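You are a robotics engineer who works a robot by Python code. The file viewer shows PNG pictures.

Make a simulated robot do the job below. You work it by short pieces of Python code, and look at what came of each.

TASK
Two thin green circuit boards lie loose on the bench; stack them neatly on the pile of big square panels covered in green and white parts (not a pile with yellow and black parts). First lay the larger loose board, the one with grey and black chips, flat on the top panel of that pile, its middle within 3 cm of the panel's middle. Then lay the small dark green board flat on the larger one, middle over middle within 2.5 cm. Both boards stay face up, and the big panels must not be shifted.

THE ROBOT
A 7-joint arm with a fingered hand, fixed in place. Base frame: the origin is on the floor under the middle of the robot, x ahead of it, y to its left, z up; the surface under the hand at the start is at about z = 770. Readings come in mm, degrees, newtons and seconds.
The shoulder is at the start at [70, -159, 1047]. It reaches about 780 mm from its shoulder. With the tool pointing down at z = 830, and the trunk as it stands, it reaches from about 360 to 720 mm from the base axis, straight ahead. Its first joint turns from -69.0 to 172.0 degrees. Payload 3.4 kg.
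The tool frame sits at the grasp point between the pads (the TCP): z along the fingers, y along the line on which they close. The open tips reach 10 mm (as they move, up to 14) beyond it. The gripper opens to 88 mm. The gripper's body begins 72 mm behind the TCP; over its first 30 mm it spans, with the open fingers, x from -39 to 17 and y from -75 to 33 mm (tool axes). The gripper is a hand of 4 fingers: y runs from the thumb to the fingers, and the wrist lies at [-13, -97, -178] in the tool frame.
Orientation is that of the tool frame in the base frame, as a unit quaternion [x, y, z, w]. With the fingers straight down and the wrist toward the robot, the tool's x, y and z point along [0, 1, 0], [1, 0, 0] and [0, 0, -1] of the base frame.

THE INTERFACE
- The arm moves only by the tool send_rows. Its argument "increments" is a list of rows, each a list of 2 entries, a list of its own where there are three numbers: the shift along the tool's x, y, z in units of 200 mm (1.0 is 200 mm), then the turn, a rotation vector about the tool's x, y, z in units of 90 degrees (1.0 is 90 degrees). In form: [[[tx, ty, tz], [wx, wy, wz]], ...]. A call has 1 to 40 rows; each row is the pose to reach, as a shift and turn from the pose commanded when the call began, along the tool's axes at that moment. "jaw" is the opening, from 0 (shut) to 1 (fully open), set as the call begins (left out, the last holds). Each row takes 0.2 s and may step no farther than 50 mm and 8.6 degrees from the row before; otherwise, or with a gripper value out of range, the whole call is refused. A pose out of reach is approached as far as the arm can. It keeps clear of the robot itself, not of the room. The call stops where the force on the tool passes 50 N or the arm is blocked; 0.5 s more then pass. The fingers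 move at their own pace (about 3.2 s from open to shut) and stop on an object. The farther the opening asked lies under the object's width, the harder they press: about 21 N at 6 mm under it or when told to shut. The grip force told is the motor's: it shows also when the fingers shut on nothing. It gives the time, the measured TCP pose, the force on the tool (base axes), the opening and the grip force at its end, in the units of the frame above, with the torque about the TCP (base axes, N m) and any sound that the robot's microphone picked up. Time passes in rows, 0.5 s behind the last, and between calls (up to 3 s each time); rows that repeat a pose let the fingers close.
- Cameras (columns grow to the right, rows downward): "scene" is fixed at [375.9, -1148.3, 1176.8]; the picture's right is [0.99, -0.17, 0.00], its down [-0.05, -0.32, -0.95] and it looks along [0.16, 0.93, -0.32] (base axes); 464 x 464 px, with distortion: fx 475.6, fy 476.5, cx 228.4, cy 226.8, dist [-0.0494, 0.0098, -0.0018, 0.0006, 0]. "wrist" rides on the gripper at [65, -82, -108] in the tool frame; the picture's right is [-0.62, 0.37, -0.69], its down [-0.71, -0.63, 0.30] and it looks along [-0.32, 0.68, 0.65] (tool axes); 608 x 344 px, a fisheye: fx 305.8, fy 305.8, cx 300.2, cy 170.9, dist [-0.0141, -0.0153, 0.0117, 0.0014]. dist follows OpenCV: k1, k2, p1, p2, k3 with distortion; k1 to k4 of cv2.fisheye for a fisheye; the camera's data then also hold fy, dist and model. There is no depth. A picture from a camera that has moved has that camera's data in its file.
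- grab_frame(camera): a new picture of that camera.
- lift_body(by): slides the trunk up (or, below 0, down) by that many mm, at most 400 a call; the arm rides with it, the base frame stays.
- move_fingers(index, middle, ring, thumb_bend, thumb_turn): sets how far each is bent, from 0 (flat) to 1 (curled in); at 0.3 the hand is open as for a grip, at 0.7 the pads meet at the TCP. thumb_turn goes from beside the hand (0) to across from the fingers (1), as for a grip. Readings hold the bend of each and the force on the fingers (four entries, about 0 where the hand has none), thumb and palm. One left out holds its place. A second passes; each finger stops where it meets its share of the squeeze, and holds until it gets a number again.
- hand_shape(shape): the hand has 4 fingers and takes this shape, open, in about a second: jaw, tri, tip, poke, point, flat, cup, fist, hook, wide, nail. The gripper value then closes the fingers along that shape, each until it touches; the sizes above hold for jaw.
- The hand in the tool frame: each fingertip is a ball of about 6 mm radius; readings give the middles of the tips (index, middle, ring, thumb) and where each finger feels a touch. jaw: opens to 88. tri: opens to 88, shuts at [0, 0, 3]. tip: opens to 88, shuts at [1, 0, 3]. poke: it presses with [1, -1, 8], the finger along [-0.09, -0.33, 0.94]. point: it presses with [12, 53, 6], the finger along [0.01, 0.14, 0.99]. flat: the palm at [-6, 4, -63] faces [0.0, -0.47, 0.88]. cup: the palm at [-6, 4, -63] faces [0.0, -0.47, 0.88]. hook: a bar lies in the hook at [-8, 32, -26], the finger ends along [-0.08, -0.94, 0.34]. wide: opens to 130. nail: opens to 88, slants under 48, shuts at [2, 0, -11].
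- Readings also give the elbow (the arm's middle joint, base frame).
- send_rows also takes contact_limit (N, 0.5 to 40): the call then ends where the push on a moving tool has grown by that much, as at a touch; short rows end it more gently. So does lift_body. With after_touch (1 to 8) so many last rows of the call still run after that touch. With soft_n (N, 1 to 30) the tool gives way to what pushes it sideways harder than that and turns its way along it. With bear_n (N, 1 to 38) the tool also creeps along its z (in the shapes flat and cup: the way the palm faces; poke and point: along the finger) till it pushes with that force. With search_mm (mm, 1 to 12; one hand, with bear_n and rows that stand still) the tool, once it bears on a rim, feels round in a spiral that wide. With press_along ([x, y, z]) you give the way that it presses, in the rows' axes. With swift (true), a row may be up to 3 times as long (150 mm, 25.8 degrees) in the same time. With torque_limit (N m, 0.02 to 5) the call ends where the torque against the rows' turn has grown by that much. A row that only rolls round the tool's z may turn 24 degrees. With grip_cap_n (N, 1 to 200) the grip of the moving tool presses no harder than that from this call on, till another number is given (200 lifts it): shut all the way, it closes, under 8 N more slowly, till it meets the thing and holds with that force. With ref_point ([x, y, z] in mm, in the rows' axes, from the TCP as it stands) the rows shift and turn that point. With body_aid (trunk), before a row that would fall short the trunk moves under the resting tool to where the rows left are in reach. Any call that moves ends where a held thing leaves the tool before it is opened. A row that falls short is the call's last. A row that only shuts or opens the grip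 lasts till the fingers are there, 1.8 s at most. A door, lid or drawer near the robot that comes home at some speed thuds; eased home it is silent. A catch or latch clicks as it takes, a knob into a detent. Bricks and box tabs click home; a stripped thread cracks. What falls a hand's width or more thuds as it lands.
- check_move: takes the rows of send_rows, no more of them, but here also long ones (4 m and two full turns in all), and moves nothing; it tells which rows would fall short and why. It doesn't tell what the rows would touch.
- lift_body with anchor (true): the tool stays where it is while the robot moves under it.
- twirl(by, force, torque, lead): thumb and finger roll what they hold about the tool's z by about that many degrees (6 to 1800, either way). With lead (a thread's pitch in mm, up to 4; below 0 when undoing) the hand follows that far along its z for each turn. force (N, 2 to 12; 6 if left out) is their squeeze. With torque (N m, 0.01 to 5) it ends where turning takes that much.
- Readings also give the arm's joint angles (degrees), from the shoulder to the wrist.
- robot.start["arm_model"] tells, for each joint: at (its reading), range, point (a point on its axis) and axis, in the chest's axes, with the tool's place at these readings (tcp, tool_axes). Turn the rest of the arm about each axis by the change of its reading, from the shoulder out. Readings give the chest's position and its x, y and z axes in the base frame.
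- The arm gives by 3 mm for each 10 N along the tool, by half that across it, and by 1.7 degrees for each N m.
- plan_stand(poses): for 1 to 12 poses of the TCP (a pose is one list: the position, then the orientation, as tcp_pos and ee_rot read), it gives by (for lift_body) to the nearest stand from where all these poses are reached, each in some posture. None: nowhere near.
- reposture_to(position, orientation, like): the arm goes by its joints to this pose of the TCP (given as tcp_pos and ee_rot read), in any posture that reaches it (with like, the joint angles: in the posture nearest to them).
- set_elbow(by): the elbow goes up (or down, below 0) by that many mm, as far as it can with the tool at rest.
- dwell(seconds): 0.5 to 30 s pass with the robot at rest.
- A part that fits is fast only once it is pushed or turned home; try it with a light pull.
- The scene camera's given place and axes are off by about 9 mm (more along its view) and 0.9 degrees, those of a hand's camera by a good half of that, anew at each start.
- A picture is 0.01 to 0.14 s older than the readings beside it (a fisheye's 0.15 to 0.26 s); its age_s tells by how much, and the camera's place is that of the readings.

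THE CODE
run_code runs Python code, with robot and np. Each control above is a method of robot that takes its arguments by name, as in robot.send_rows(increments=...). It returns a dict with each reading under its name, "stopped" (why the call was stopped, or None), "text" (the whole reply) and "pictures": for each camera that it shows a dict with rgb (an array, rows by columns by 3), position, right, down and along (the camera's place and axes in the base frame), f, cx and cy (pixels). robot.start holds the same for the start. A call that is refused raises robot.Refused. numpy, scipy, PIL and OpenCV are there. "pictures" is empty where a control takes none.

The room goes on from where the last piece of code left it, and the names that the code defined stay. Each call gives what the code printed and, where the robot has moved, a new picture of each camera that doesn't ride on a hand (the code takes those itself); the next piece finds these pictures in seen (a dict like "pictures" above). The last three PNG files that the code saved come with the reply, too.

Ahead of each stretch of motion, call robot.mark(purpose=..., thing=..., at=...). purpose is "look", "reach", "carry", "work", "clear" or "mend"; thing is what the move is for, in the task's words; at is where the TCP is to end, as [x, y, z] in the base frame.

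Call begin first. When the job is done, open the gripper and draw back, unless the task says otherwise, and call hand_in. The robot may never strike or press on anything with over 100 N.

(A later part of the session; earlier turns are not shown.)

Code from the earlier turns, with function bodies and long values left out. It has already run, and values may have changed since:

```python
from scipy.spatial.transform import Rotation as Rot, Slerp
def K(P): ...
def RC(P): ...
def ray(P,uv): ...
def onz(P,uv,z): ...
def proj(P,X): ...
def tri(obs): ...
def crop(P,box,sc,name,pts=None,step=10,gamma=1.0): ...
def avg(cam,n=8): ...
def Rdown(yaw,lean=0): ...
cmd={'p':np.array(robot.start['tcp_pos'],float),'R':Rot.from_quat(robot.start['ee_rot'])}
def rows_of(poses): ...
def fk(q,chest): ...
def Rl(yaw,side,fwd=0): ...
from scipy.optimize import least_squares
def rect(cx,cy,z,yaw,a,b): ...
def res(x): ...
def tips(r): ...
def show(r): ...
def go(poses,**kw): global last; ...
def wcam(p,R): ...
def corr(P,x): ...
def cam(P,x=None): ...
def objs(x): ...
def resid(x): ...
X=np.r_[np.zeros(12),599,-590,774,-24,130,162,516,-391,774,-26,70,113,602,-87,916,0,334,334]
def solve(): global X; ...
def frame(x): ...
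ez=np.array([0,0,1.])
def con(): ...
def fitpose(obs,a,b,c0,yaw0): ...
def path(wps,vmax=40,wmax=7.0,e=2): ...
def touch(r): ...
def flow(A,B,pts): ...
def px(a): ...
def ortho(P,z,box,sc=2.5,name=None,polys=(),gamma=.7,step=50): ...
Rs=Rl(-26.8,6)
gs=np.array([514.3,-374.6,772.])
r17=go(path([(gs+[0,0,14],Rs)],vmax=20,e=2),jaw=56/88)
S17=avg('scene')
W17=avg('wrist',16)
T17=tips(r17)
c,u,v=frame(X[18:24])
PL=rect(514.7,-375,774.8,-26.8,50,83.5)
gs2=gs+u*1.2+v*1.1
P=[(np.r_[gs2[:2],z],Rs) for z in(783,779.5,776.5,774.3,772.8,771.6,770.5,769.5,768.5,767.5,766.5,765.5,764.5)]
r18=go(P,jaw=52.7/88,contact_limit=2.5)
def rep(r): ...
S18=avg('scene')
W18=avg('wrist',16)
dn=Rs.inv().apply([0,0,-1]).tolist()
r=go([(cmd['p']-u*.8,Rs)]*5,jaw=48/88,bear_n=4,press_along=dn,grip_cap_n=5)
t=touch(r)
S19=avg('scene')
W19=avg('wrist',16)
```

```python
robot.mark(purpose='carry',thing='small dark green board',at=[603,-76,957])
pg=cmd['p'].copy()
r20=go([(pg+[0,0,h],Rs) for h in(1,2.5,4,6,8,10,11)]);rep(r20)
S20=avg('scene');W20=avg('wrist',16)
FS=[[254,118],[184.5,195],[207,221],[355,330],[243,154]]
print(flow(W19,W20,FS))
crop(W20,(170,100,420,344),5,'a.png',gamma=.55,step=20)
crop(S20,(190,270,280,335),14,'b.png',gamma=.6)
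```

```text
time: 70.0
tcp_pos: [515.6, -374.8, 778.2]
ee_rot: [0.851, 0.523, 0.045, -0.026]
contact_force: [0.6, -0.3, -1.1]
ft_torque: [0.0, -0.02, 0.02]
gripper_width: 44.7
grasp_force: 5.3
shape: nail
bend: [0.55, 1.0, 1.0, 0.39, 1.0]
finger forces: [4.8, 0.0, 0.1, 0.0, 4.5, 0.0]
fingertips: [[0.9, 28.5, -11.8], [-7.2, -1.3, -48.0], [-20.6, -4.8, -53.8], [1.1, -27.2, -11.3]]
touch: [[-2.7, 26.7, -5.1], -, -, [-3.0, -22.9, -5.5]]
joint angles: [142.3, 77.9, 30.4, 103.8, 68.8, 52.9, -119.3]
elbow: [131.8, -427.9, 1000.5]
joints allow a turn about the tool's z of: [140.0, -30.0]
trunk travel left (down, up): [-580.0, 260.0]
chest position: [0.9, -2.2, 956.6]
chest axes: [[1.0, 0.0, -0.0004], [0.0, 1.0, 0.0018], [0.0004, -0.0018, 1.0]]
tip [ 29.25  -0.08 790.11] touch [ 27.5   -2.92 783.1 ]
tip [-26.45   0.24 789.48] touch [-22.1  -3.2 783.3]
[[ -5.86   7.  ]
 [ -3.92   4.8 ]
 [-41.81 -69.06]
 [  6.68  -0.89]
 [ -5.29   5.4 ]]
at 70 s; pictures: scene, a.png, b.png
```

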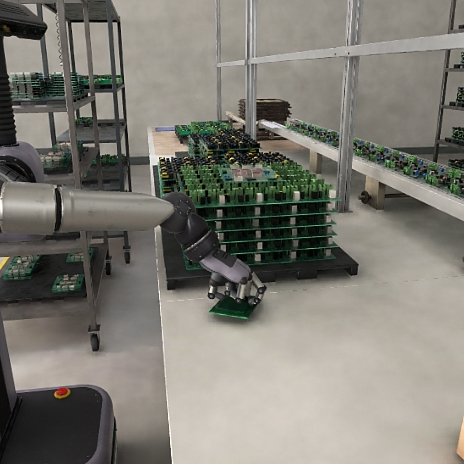

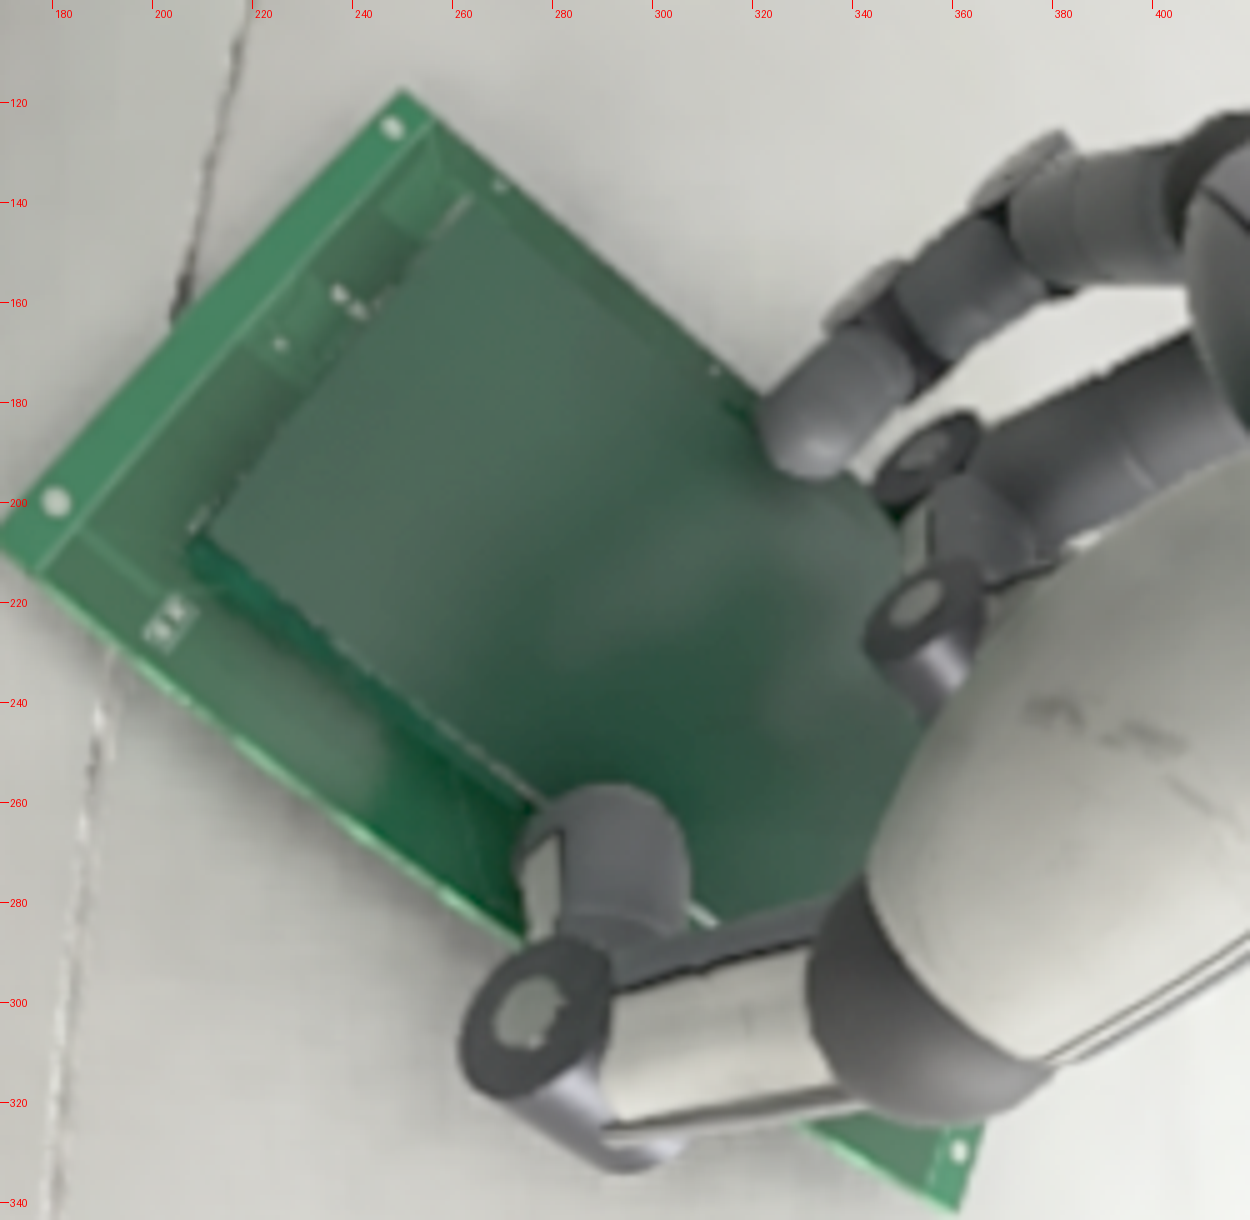

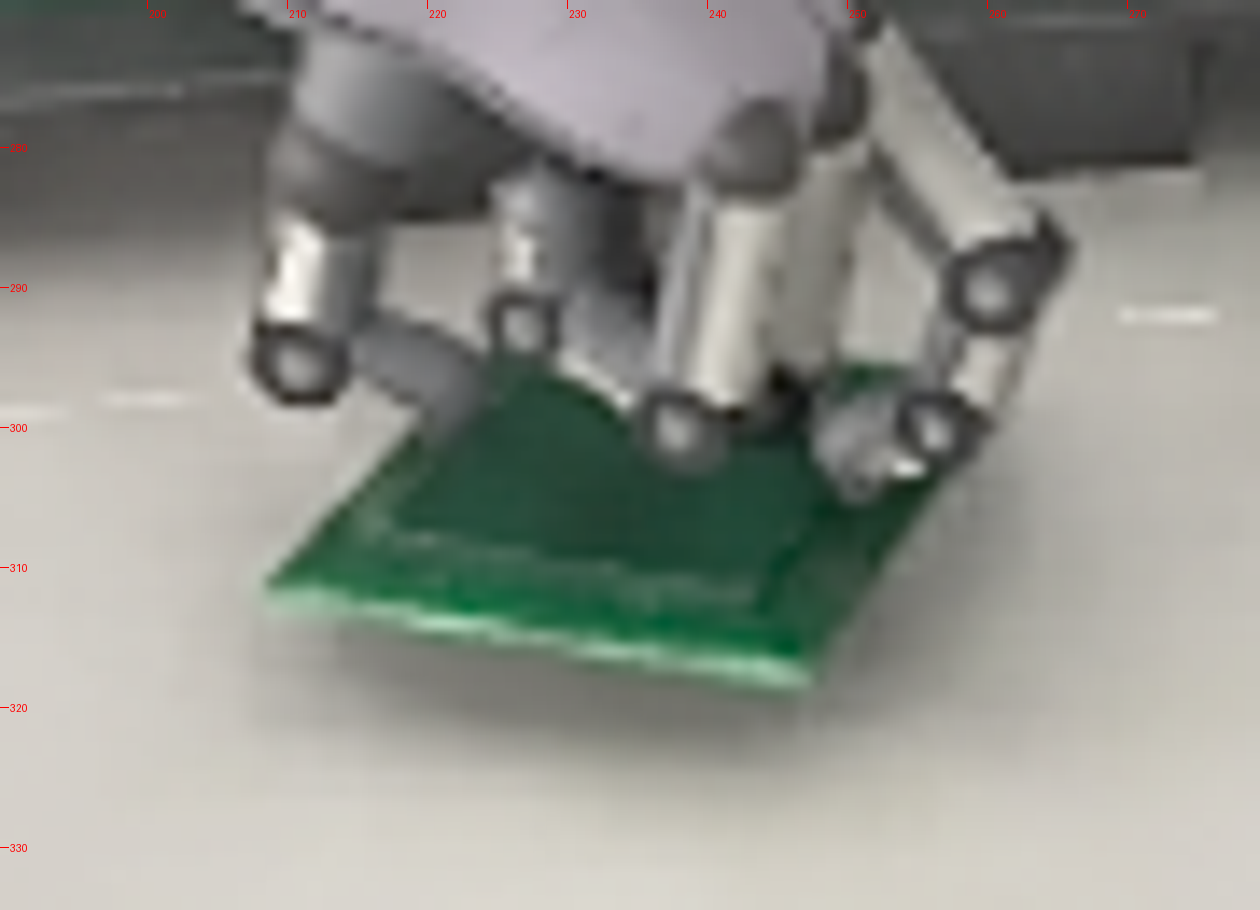

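```python
def px5(a): return (np.array(a,float)/5-.5)+[170,100]
a19=px5([[422,92],[76,478],[928,1154],[433,48],[922,1218],[524,159],[365,265],[305,317],[185,607]])
a20=px5([[392,127],[56,502],[960,1151],[402,86],[959,1214],[500,186],[339,294],[280,344],[170,623]])
C=cam(W19);Ms=onz(C,a19,771);print((Ms-c)@u,(Ms-c)@v)
o=c+u*2-v*3;o[2]=773
f=lambda x:(proj(C,Rot.from_rotvec(np.radians(x[3]*u+x[4]*v+x[5]*ez)).apply(Ms-o)+o+x[0]*u+x[1]*v+x[2]*ez)-a20).ravel()
r=least_squares(f,np.zeros(6));print(r.x,np.abs(r.fun).max())
```

```text
[ 32.9  -25.77 -25.87  38.85 -32.48  36.54  10.88   1.62 -27.81] [ 53.19  53.07 -53.09  55.58 -55.31  40.5   46.    47.14  39.91]
[ 0.21  0.06 -0.84 -5.73  0.87 -0.06] 0.4516046704629275
at 70 s; pictures: none, as the robot has not moved
```

```python
Rs=Rl(-26.8,0)
tgt=np.array([cmd['p'][0]-1,cmd['p'][1]-15,768.8])
robot.mark(purpose='mend',thing='small dark green board',at=tgt.round().tolist())
p0_=cmd['p'].copy();sl=Slerp([0,1],Rot.concatenate([cmd['R'],Rs]))
P=[(np.r_[(p0_+(tgt-p0_)*s)[:2],z],sl(s)) for s,z in zip((.05,.15,.3,.5,.7,.87,.97,1),(777.5,776,774.5,773,772,771,769.8,768.8))]
r=go(P);rep(r)
P=[(tgt+[0,0,h],Rs) for h in(.5,3.5,7,9,9.5)]
r21=go(P,jaw=62/88);rep(r21)
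S21=avg('scene');W21=avg('wrist',16);T21=tips(r21)
crop(W21,(150,90,420,344),5,'a.png',gamma=.55,step=20,pts=proj(cam(W21),T21[[0,3]]))
crop(S21,(190,270,280,335),14,'b.png',gamma=.6,pts=proj(cam(S21),T21[[0,3]]))
ortho(W21,771,(440,600,-475,-305),sc=6,name='c.png',polys=[T21[[0,3]]],gamma=.5,step=10);
```

```text
time: 71.9
tcp_pos: [516.9, -389.2, 769.6]
ee_rot: [0.851, 0.525, 0.001, 0.002]
contact_force: [-1.3, 2.4, 4.1]
ft_torque: [-0.03, -0.02, 0.02]
gripper_width: 44.7
grasp_force: 5.0
shape: nail
bend: [0.56, 1.0, 1.0, 0.39, 1.0]
finger forces: [6.9, 0.1, 0.1, 0.1, 6.7, 0.0]
fingertips: [[0.9, 28.5, -11.8], [-7.2, -1.3, -48.0], [-20.6, -4.8, -53.8], [1.1, -27.2, -11.3]]
touch: [[-2.3, 27.3, -5.6], -, -, [-0.9, -23.7, -4.6]]
joint angles: [140.8, 74.8, 29.2, 102.0, 66.7, 54.0, -119.6]
elbow: [145.5, -425.8, 1010.0]
joints allow a turn about the tool's z of: [140.0, -30.0]
trunk travel left (down, up): [-580.0, 260.0]
chest position: [-0.0, -1.4, 957.1]
chest axes: [[1.0, 0.0001, 0.0003], [-0.0001, 1.0, 0.0011], [-0.0003, -0.0011, 1.0]]
tip [ 36.88 -11.01 781.53] touch [ 35.68 -14.24 775.3 ]
tip [-18.81 -10.94 780.78] touch [-15.26 -12.97 774.1 ]
time: 75.2
tcp_pos: [515.0, -390.0, 778.2]
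ee_rot: [0.852, 0.524, 0.004, 0.002]
contact_force: [0.4, -0.8, 2.4]
ft_torque: [-0.05, -0.11, 0.01]
gripper_width: 64.3
grasp_force: 5.1
shape: nail
bend: [0.44, 0.98, 0.99, 0.39, 1.0]
finger forces: [3.0, 0.0, 0.0, 0.1, 0.0, 0.1]
fingertips: [[0.0, 35.1, 1.1], [-7.2, -3.1, -45.8], [-21.6, -6.3, -50.8], [0.5, -30.7, -3.5]]
touch: [[1.7, 35.5, 7.1], -, -, -]
joint angles: [142.4, 75.4, 29.4, 102.4, 67.3, 55.4, -120.6]
elbow: [140.3, -423.7, 1010.2]
joints allow a turn about the tool's z of: [140.0, -30.0]
trunk travel left (down, up): [-579.0, 261.0]
chest position: [0.4, -1.9, 957.0]
chest axes: [[1.0, 0.0, -0.0001], [0.0, 1.0, 0.0016], [0.0001, -0.0016, 1.0]]
tip [ 42.21 -13.56 777.37] touch [ 42.65 -11.85 771.4 ]
tip [-23.62 -13.06 781.47] touch None
at 75 s; pictures: scene, a.png, b.png, c.png
```

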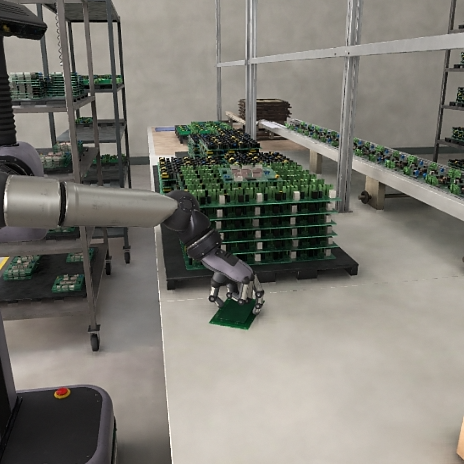

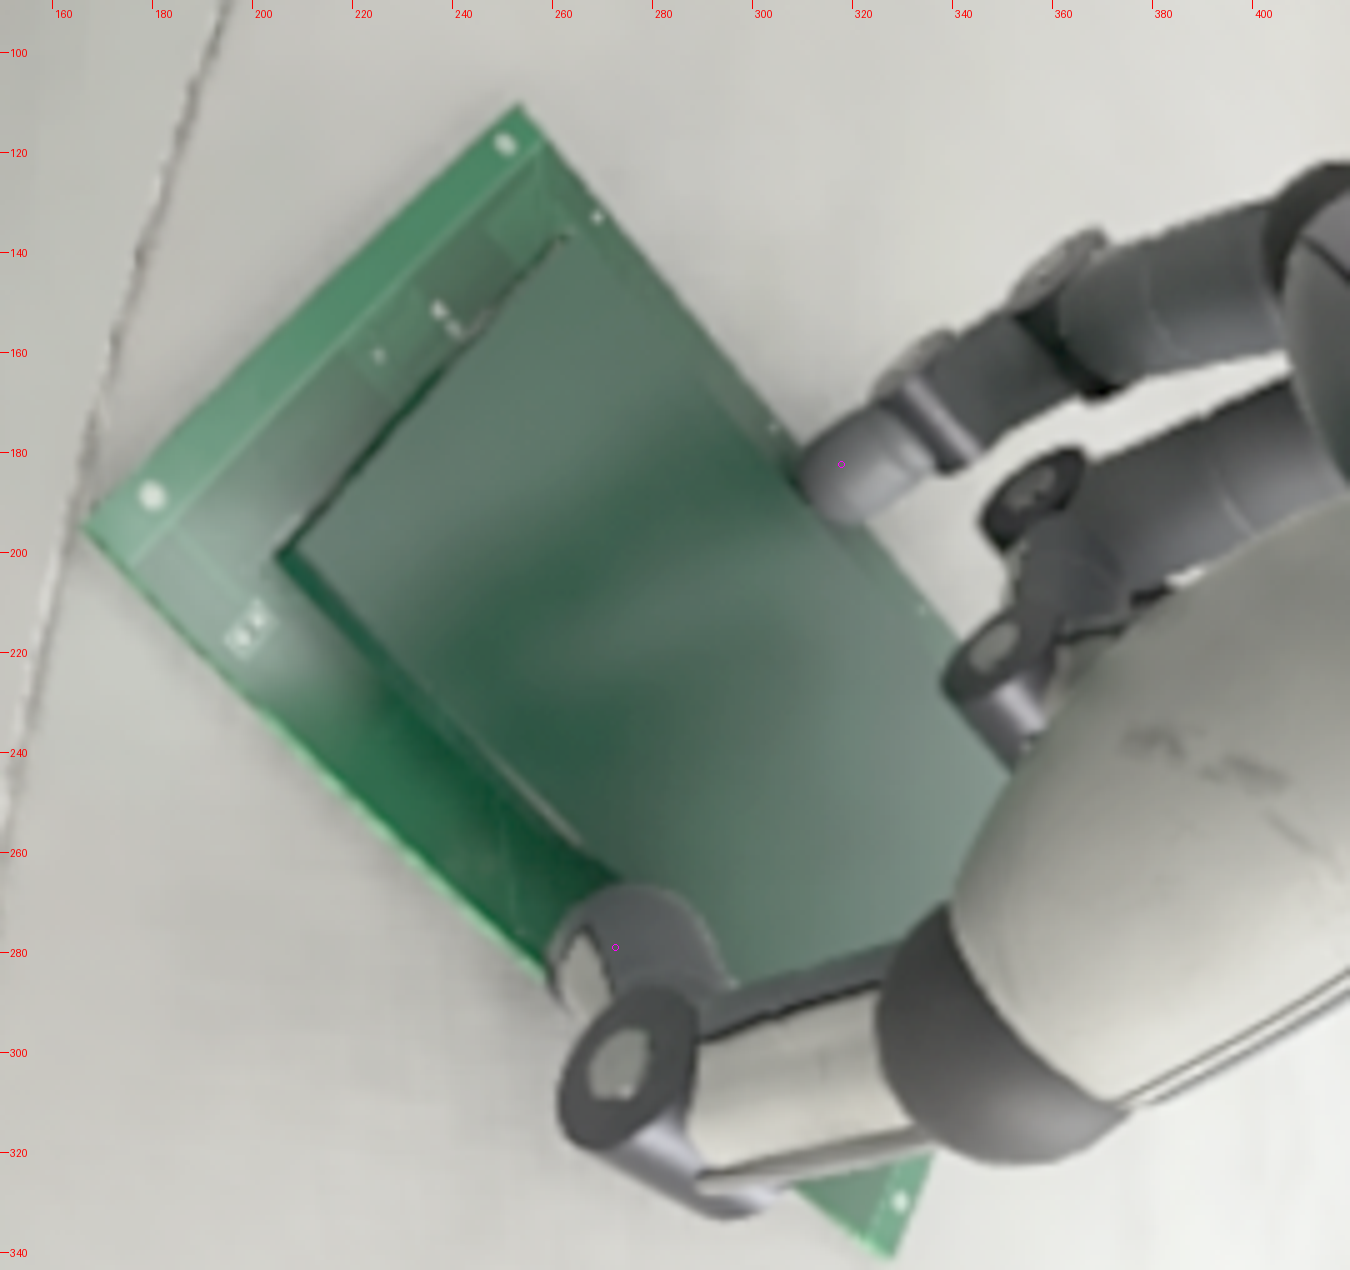

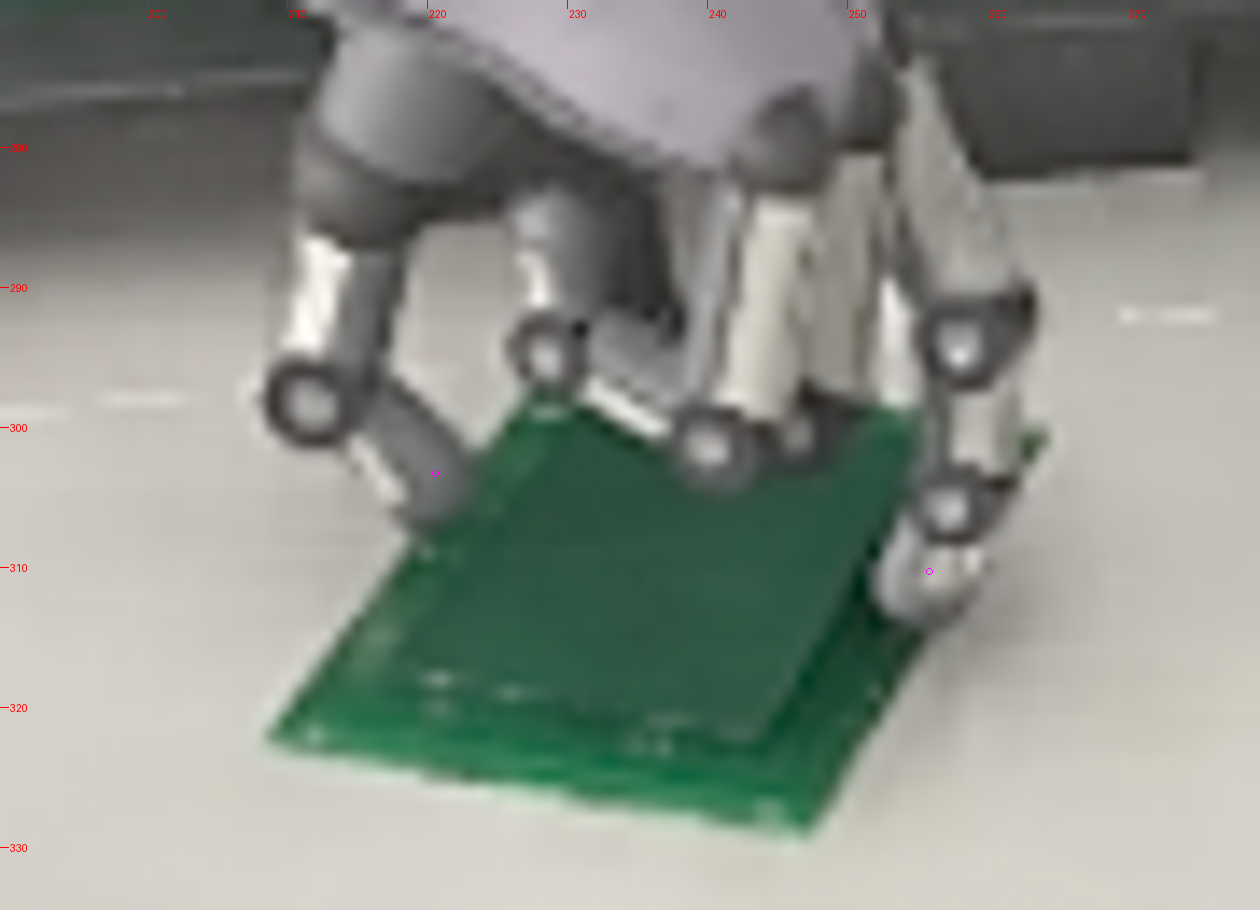

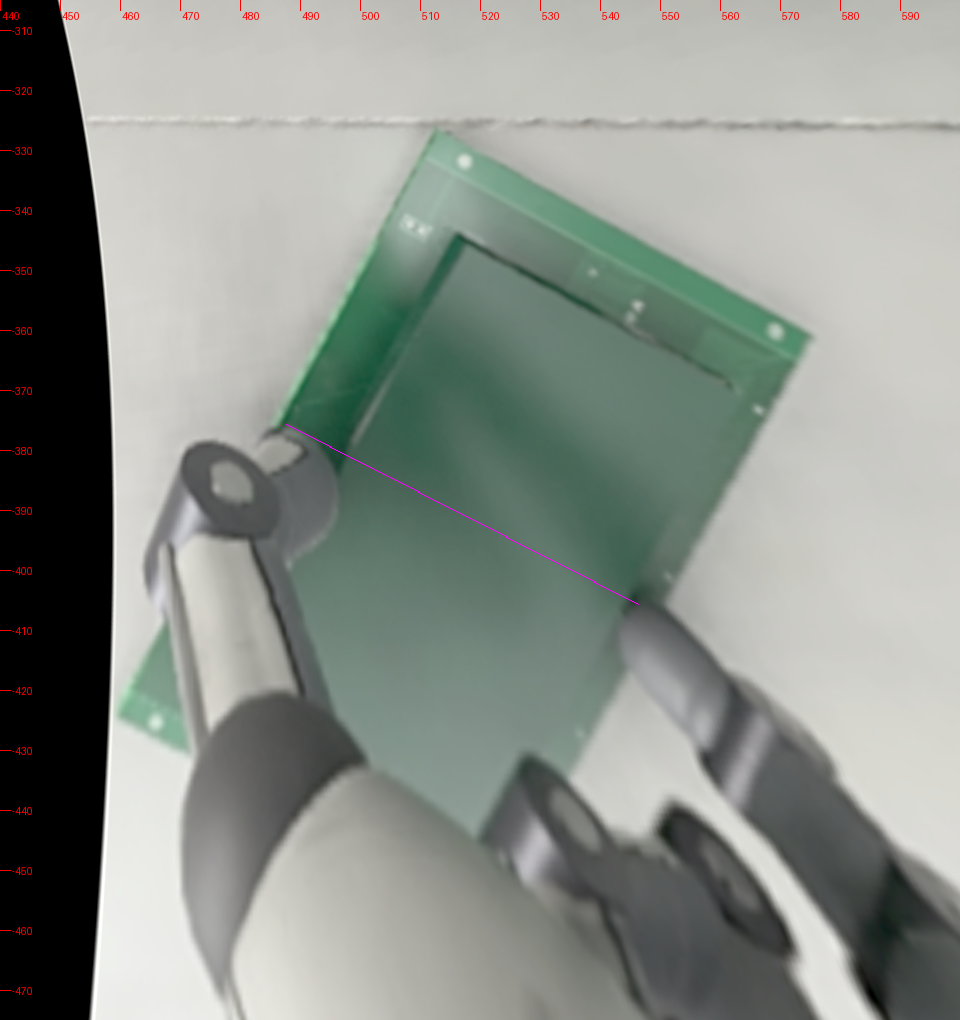

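```python
Rs=Rl(-28.6,0)
p=cmd['p']+u*2+[0,0,4]
r=go([(cmd['p']+[0,0,3],cmd['R']),(p,Rs),(p,Rs)],jaw=69/88);rep(r)
r22=go([(p,Rs),(p-[0,0,1],Rs),(p-[0,0,2.5],Rs)],jaw=60/88);rep(r22)
S22=avg('scene');W22=avg('wrist',16);T22=tips(r22)
crop(W22,(150,90,420,344),5,'a.png',gamma=.55,step=20,pts=proj(cam(W22),T22[[0,3]]))
crop(S22,(190,270,280,335),14,'b.png',gamma=.6,pts=proj(cam(S22),T22[[0,3]]))
ortho(W22,771,(440,600,-475,-305),sc=6,name='c.png',polys=[T22[[0,3]]],gamma=.5,step=10);
```

```text
time: 76.0
tcp_pos: [517.2, -391.5, 780.6]
ee_rot: [0.86, 0.51, 0.002, -0.001]
contact_force: [1.2, -0.3, 0.4]
ft_torque: [0.05, 0.0, -0.01]
gripper_width: 69.0
grasp_force: 0.0
shape: nail
bend: [0.39, 0.93, 0.95, 0.38, 1.0]
finger forces: [0.0, 0.0, 0.1, 0.0, 0.0, 0.0]
fingertips: [[-0.5, 40.6, 0.7], [-6.7, -2.8, -40.3], [-21.7, -5.5, -47.2], [0.1, -41.0, 1.1]]
joint angles: [142.1, 74.3, 29.5, 101.9, 67.6, 56.4, -118.5]
elbow: [143.2, -423.1, 1013.6]
joints allow a turn about the tool's z of: [140.0, -30.0]
trunk travel left (down, up): [-579.0, 261.0]
chest position: [0.2, -1.0, 956.1]
chest axes: [[1.0, 0.0, -0.0005], [0.0, 1.0, 0.0017], [0.0005, -0.0017, 1.0]]
tip [ 50.31 -15.72 779.91] touch None
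tip [-31.23 -12.46 779.49] touch None
time: 77.5
tcp_pos: [517.1, -390.2, 777.8]
ee_rot: [0.86, 0.51, 0.002, -0.001]
contact_force: [0.7, 0.0, 0.5]
ft_torque: [0.02, 0.0, 0.0]
gripper_width: 60.7
grasp_force: 0.0
shape: nail
bend: [0.47, 0.93, 0.95, 0.38, 1.0]
finger forces: [0.0, 0.0, 0.0, 0.0, 0.0, 0.1]
fingertips: [[-0.6, 34.6, -3.4], [-6.7, -2.8, -40.3], [-21.7, -5.5, -47.2], [0.0, -35.0, -3.8]]
joint angles: [141.8, 74.2, 29.4, 101.9, 67.3, 56.0, -118.1]
elbow: [146.7, -423.2, 1012.3]
joints allow a turn about the tool's z of: [140.0, -30.0]
trunk travel left (down, up): [-579.0, 261.0]
chest position: [0.2, -1.1, 956.2]
chest axes: [[1.0, 0.0, -0.0004], [0.0, 1.0, 0.0018], [0.0004, -0.0018, 1.0]]
tip [ 43.63 -14.53 781.21] touch None
tip [-25.92 -11.66 781.59] touch None
at 78 s; pictures: scene, a.png, b.png, c.png
```

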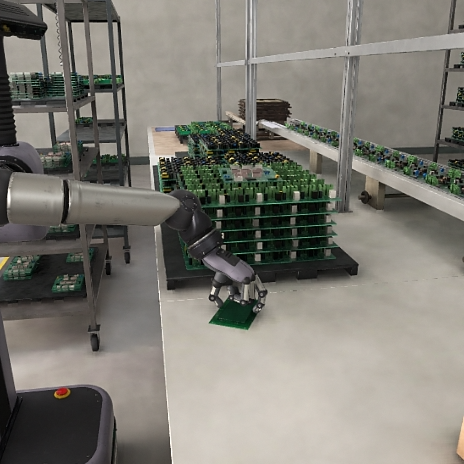

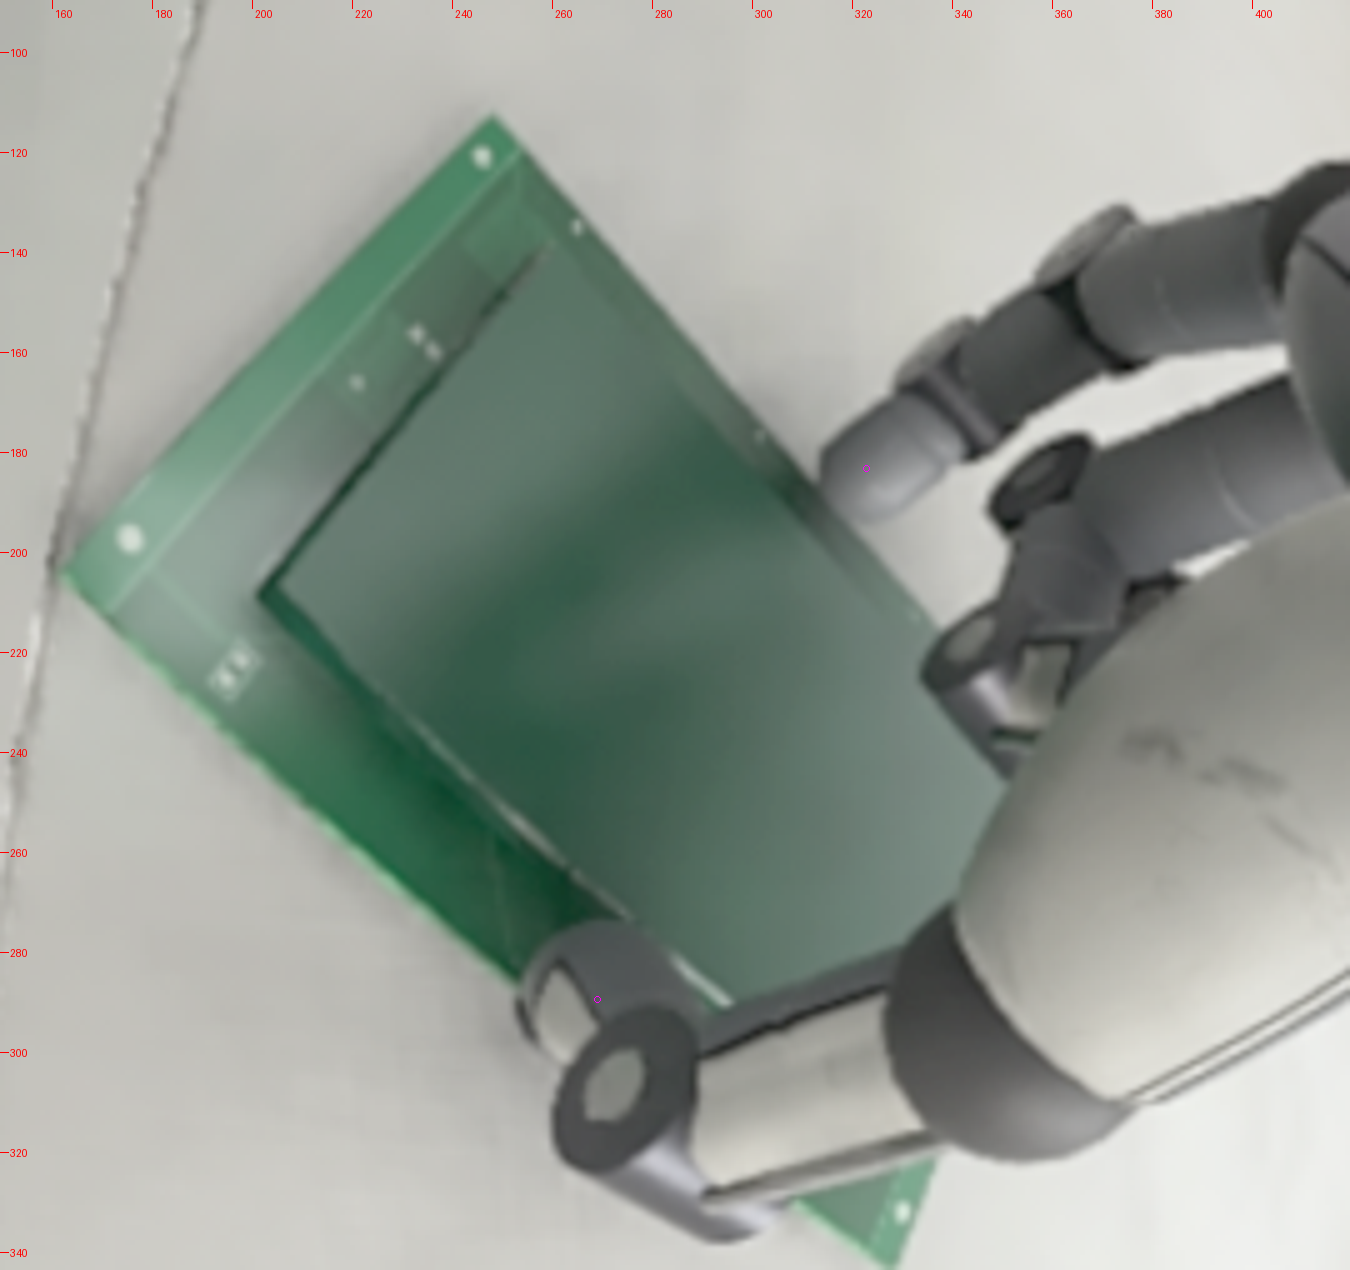

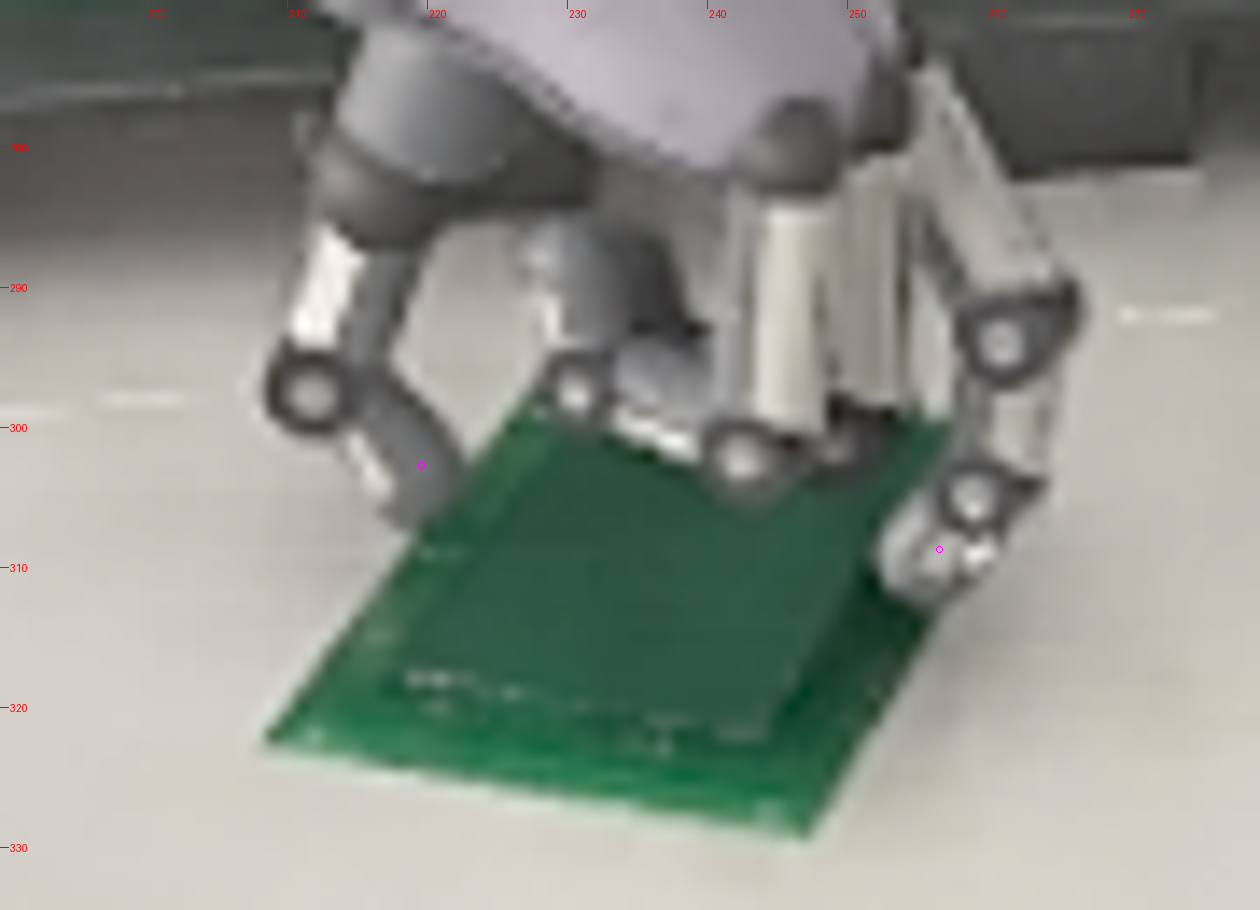

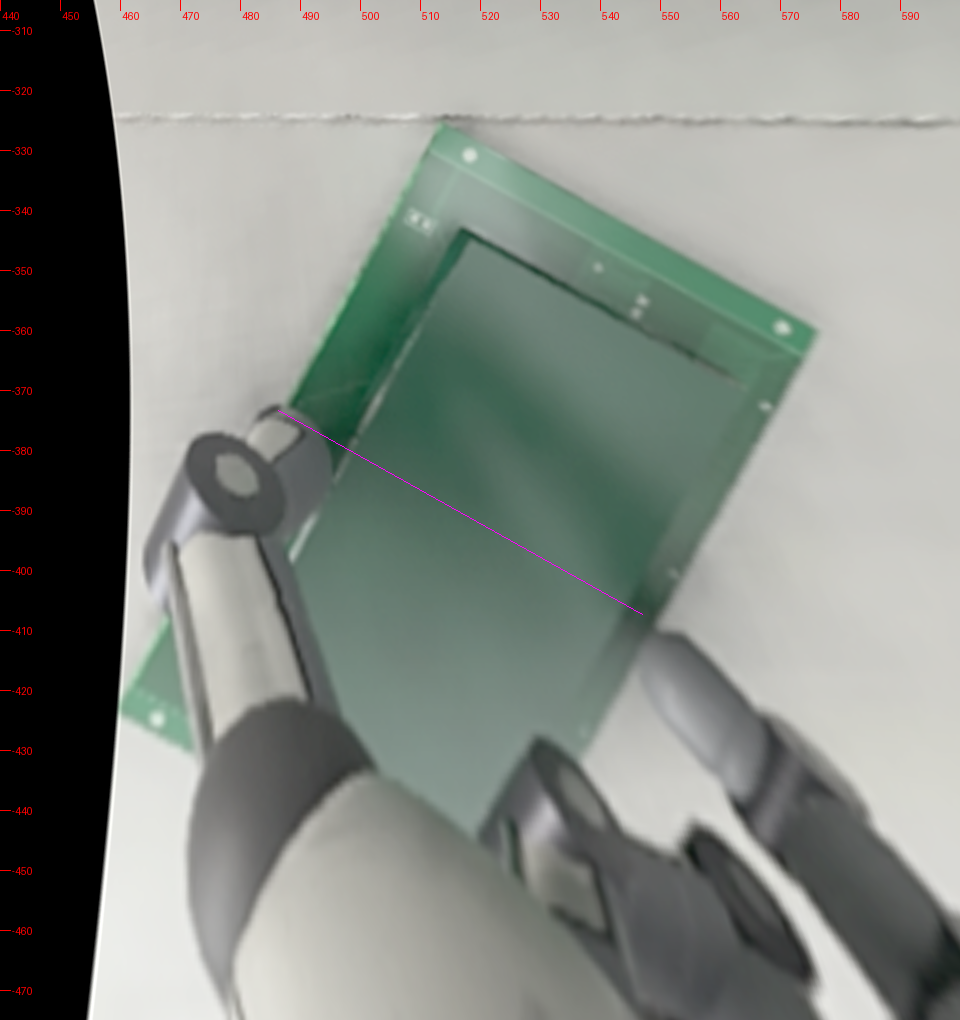

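```python
c,u,v=frame([517.6,-391.5,771,-28.6]);dn=[0,0,1]
p=cmd['p']+u*1.0-v*.5
r23=go([(p,Rs),(p-[0,0,.5],Rs)]+[(p-[0,0,1],Rs)]*4,jaw=64/88,bear_n=7,press_along=dn);rep(r23)
cmd['p']=np.array(r23['tcp_pos'],float)
S23=avg('scene');W23=avg('wrist',16);T23=tips(r23)
crop(W23,(150,90,420,344),5,'a.png',gamma=.55,step=20)
crop(S23,(190,270,280,335),14,'b.png',gamma=.6)
```

```text
time: 79.0
tcp_pos: [517.2, -390.9, 775.2]
ee_rot: [0.86, 0.51, 0.002, -0.001]
contact_force: [0.2, 0.2, 7.0]
mean force: [-0.28, 0.58, 8.95]
ft_torque: [0.1, 0.26, -0.05]
gripper_width: 63.9
grasp_force: 0.0
shape: nail
bend: [0.43, 0.93, 0.95, 0.38, 1.0]
finger forces: [0.0, 0.0, 0.0, 0.0, 8.0, 0.1]
fingertips: [[0.0, 38.1, -1.3], [-7.2, -2.8, -38.7], [-21.7, -5.5, -47.2], [-0.3, -38.7, -1.4]]
touch: [-, -, -, [-3.9, -39.2, 6.4]]
joint angles: [141.1, 73.8, 29.4, 101.3, 67.7, 55.3, -118.2]
elbow: [148.1, -422.0, 1015.3]
joints allow a turn about the tool's z of: [130.0, -30.0]
trunk travel left (down, up): [-579.0, 261.0]
chest position: [-0.6, -1.6, 956.4]
chest axes: [[1.0, 0.0, 0.0007], [0.0, 1.0, 0.0008], [-0.0007, -0.0008, 1.0]]
tip [ 37.46   0.29 776.51] touch None
tip [-39.34   0.07 776.59] touch [-39.88  -3.52 768.8 ]
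at 79 s; pictures: scene, a.png, b.png
```

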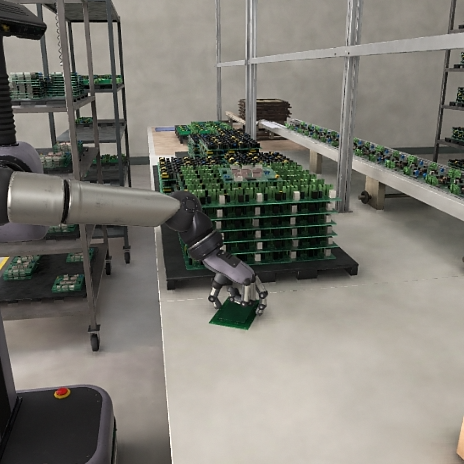

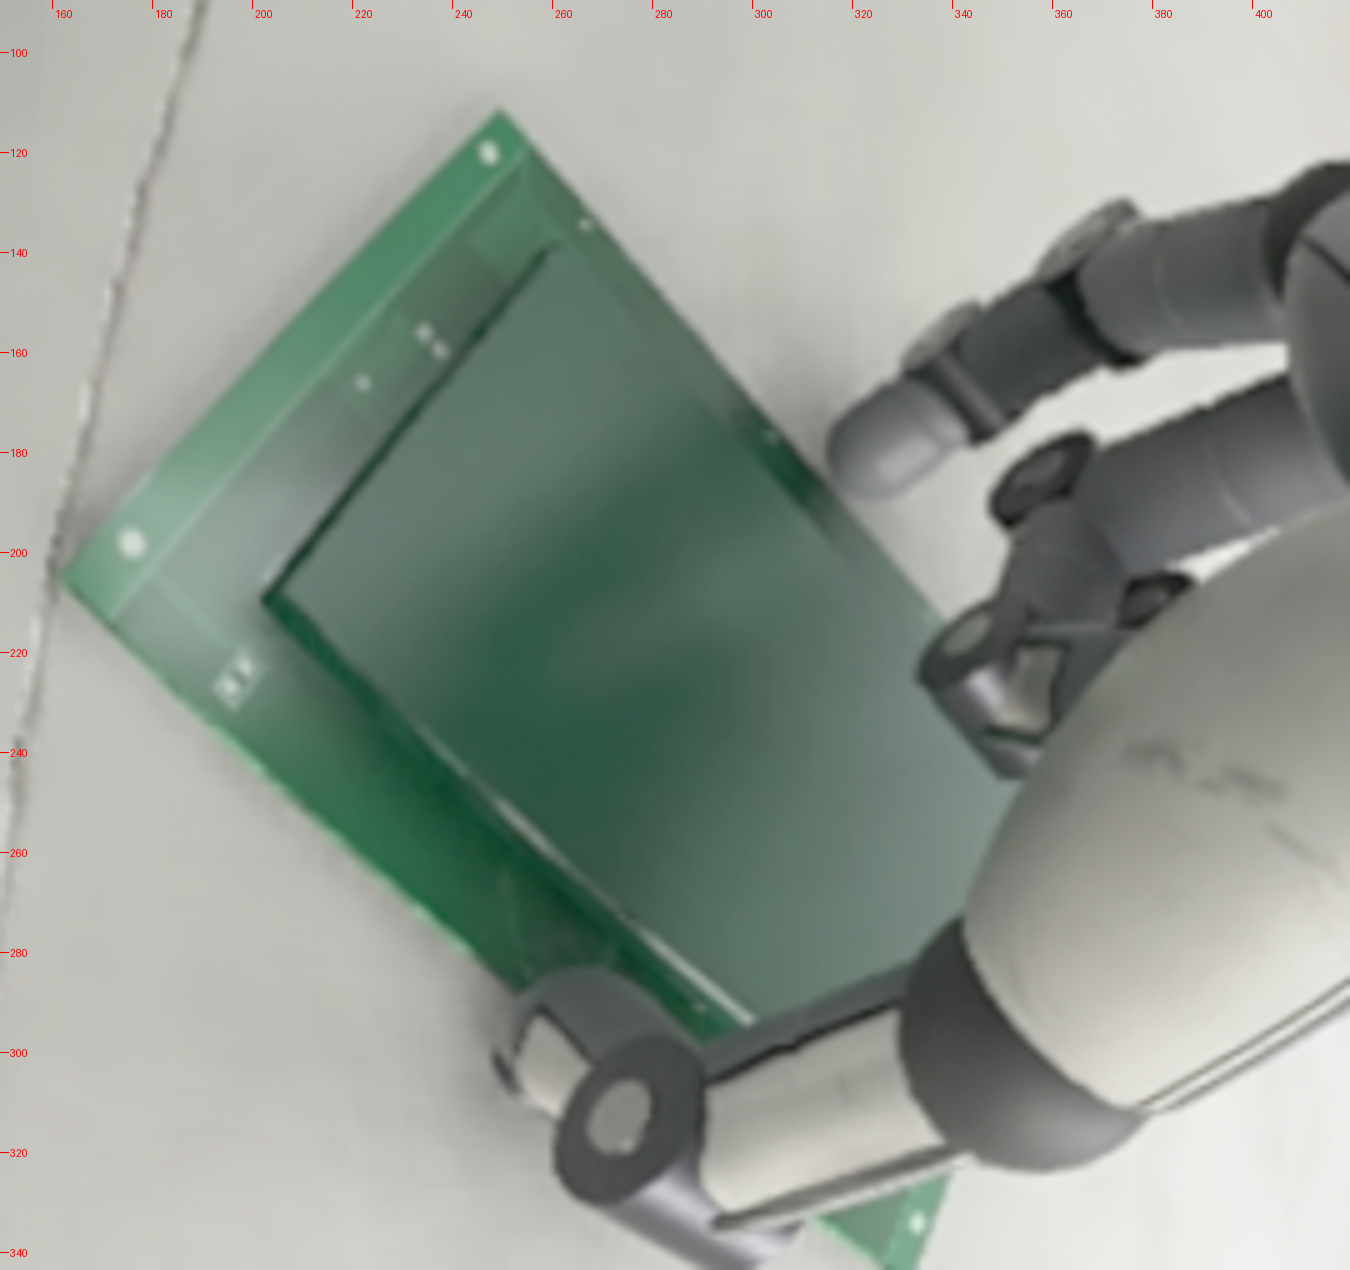

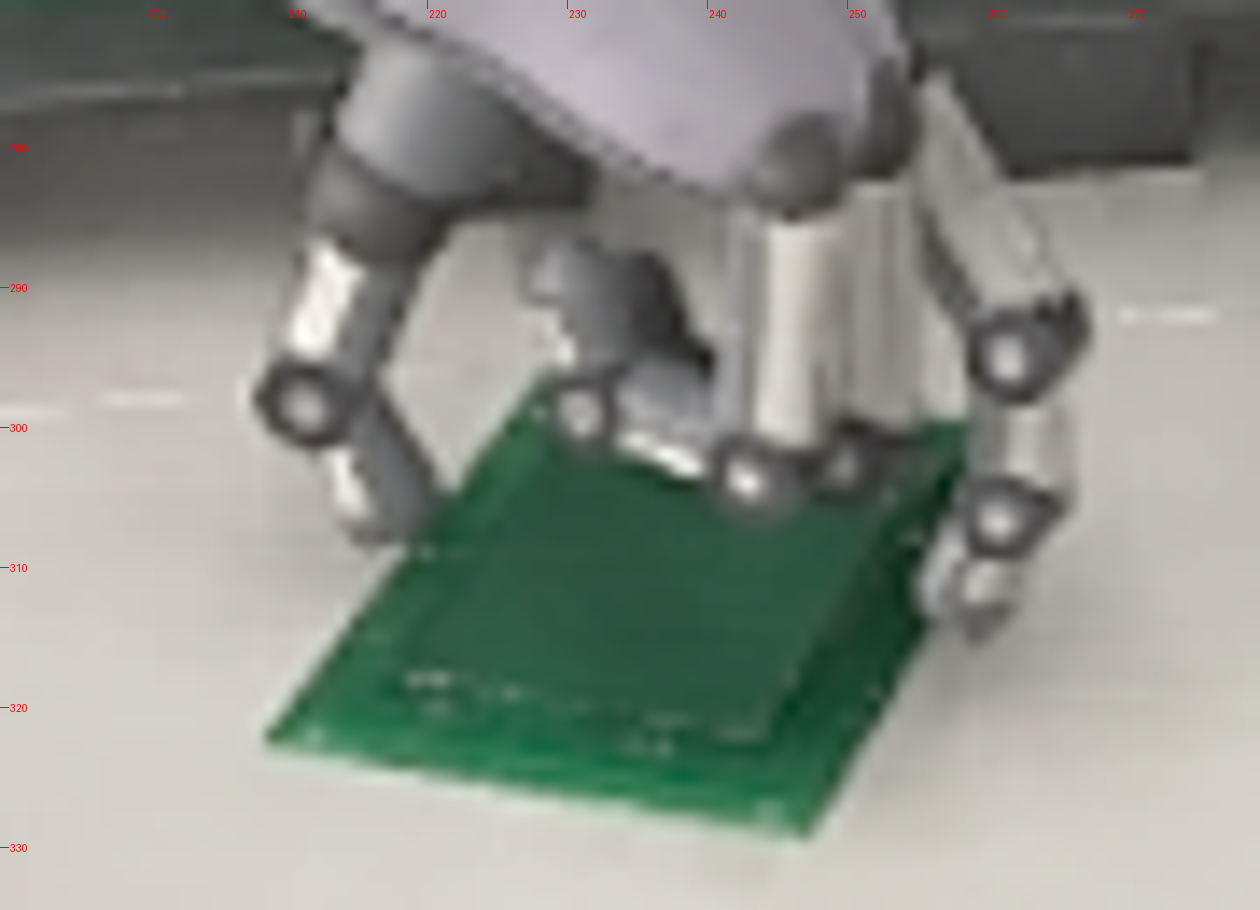

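```python
Rs=Rl(-28.6,0)*Rot.from_rotvec([np.radians(1.1),0,0])
r24=go([(cmd['p']+u*.4,Rs)]*5,jaw=60/88,bear_n=7,press_along=dn,grip_cap_n=7);rep(r24)
cmd['p']=np.array(r24['tcp_pos'],float)
S24=avg('scene');W24=avg('wrist',16)
crop(W24,(150,90,420,344),5,'a.png',gamma=.55,step=20)
crop(S24,(190,270,280,335),14,'b.png',gamma=.6)
```

```text
time: 80.2
tcp_pos: [517.8, -391.8, 775.6]
ee_rot: [0.86, 0.509, -0.004, -0.005]
contact_force: [-1.7, 0.0, 7.7]
mean force: [-0.64, 0.6, 6.35]
ft_torque: [-0.02, -0.04, 0.03]
gripper_width: 62.5
grasp_force: 6.9
shape: nail
bend: [0.47, 0.99, 1.0, 0.38, 1.0]
finger forces: [7.9, 0.0, 0.1, 0.0, 8.1, 0.0]
fingertips: [[0.1, 33.8, -2.6], [-6.5, -3.1, -47.5], [-20.8, -6.2, -52.0], [0.0, -35.0, -2.5]]
touch: [[-2.1, 35.8, 4.3], -, -, [-2.2, -34.6, 5.1]]
joint angles: [140.8, 73.1, 29.4, 100.5, 69.0, 55.2, -119.0]
elbow: [148.5, -420.1, 1014.3]
joints allow a turn about the tool's z of: [130.0, -30.0]
trunk travel left (down, up): [-579.0, 261.0]
chest position: [-0.6, -1.8, 956.4]
chest axes: [[1.0, 0.0, 0.0008], [0.0, 1.0, 0.001], [-0.0008, -0.001, 1.0]]
tip [ 34.15  -0.16 777.77] touch [ 36.02  -2.34 770.8 ]
tip [-34.65  -0.06 778.54] touch [-34.29  -2.29 770.9 ]
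at 80 s; pictures: scene, a.png, b.png
```

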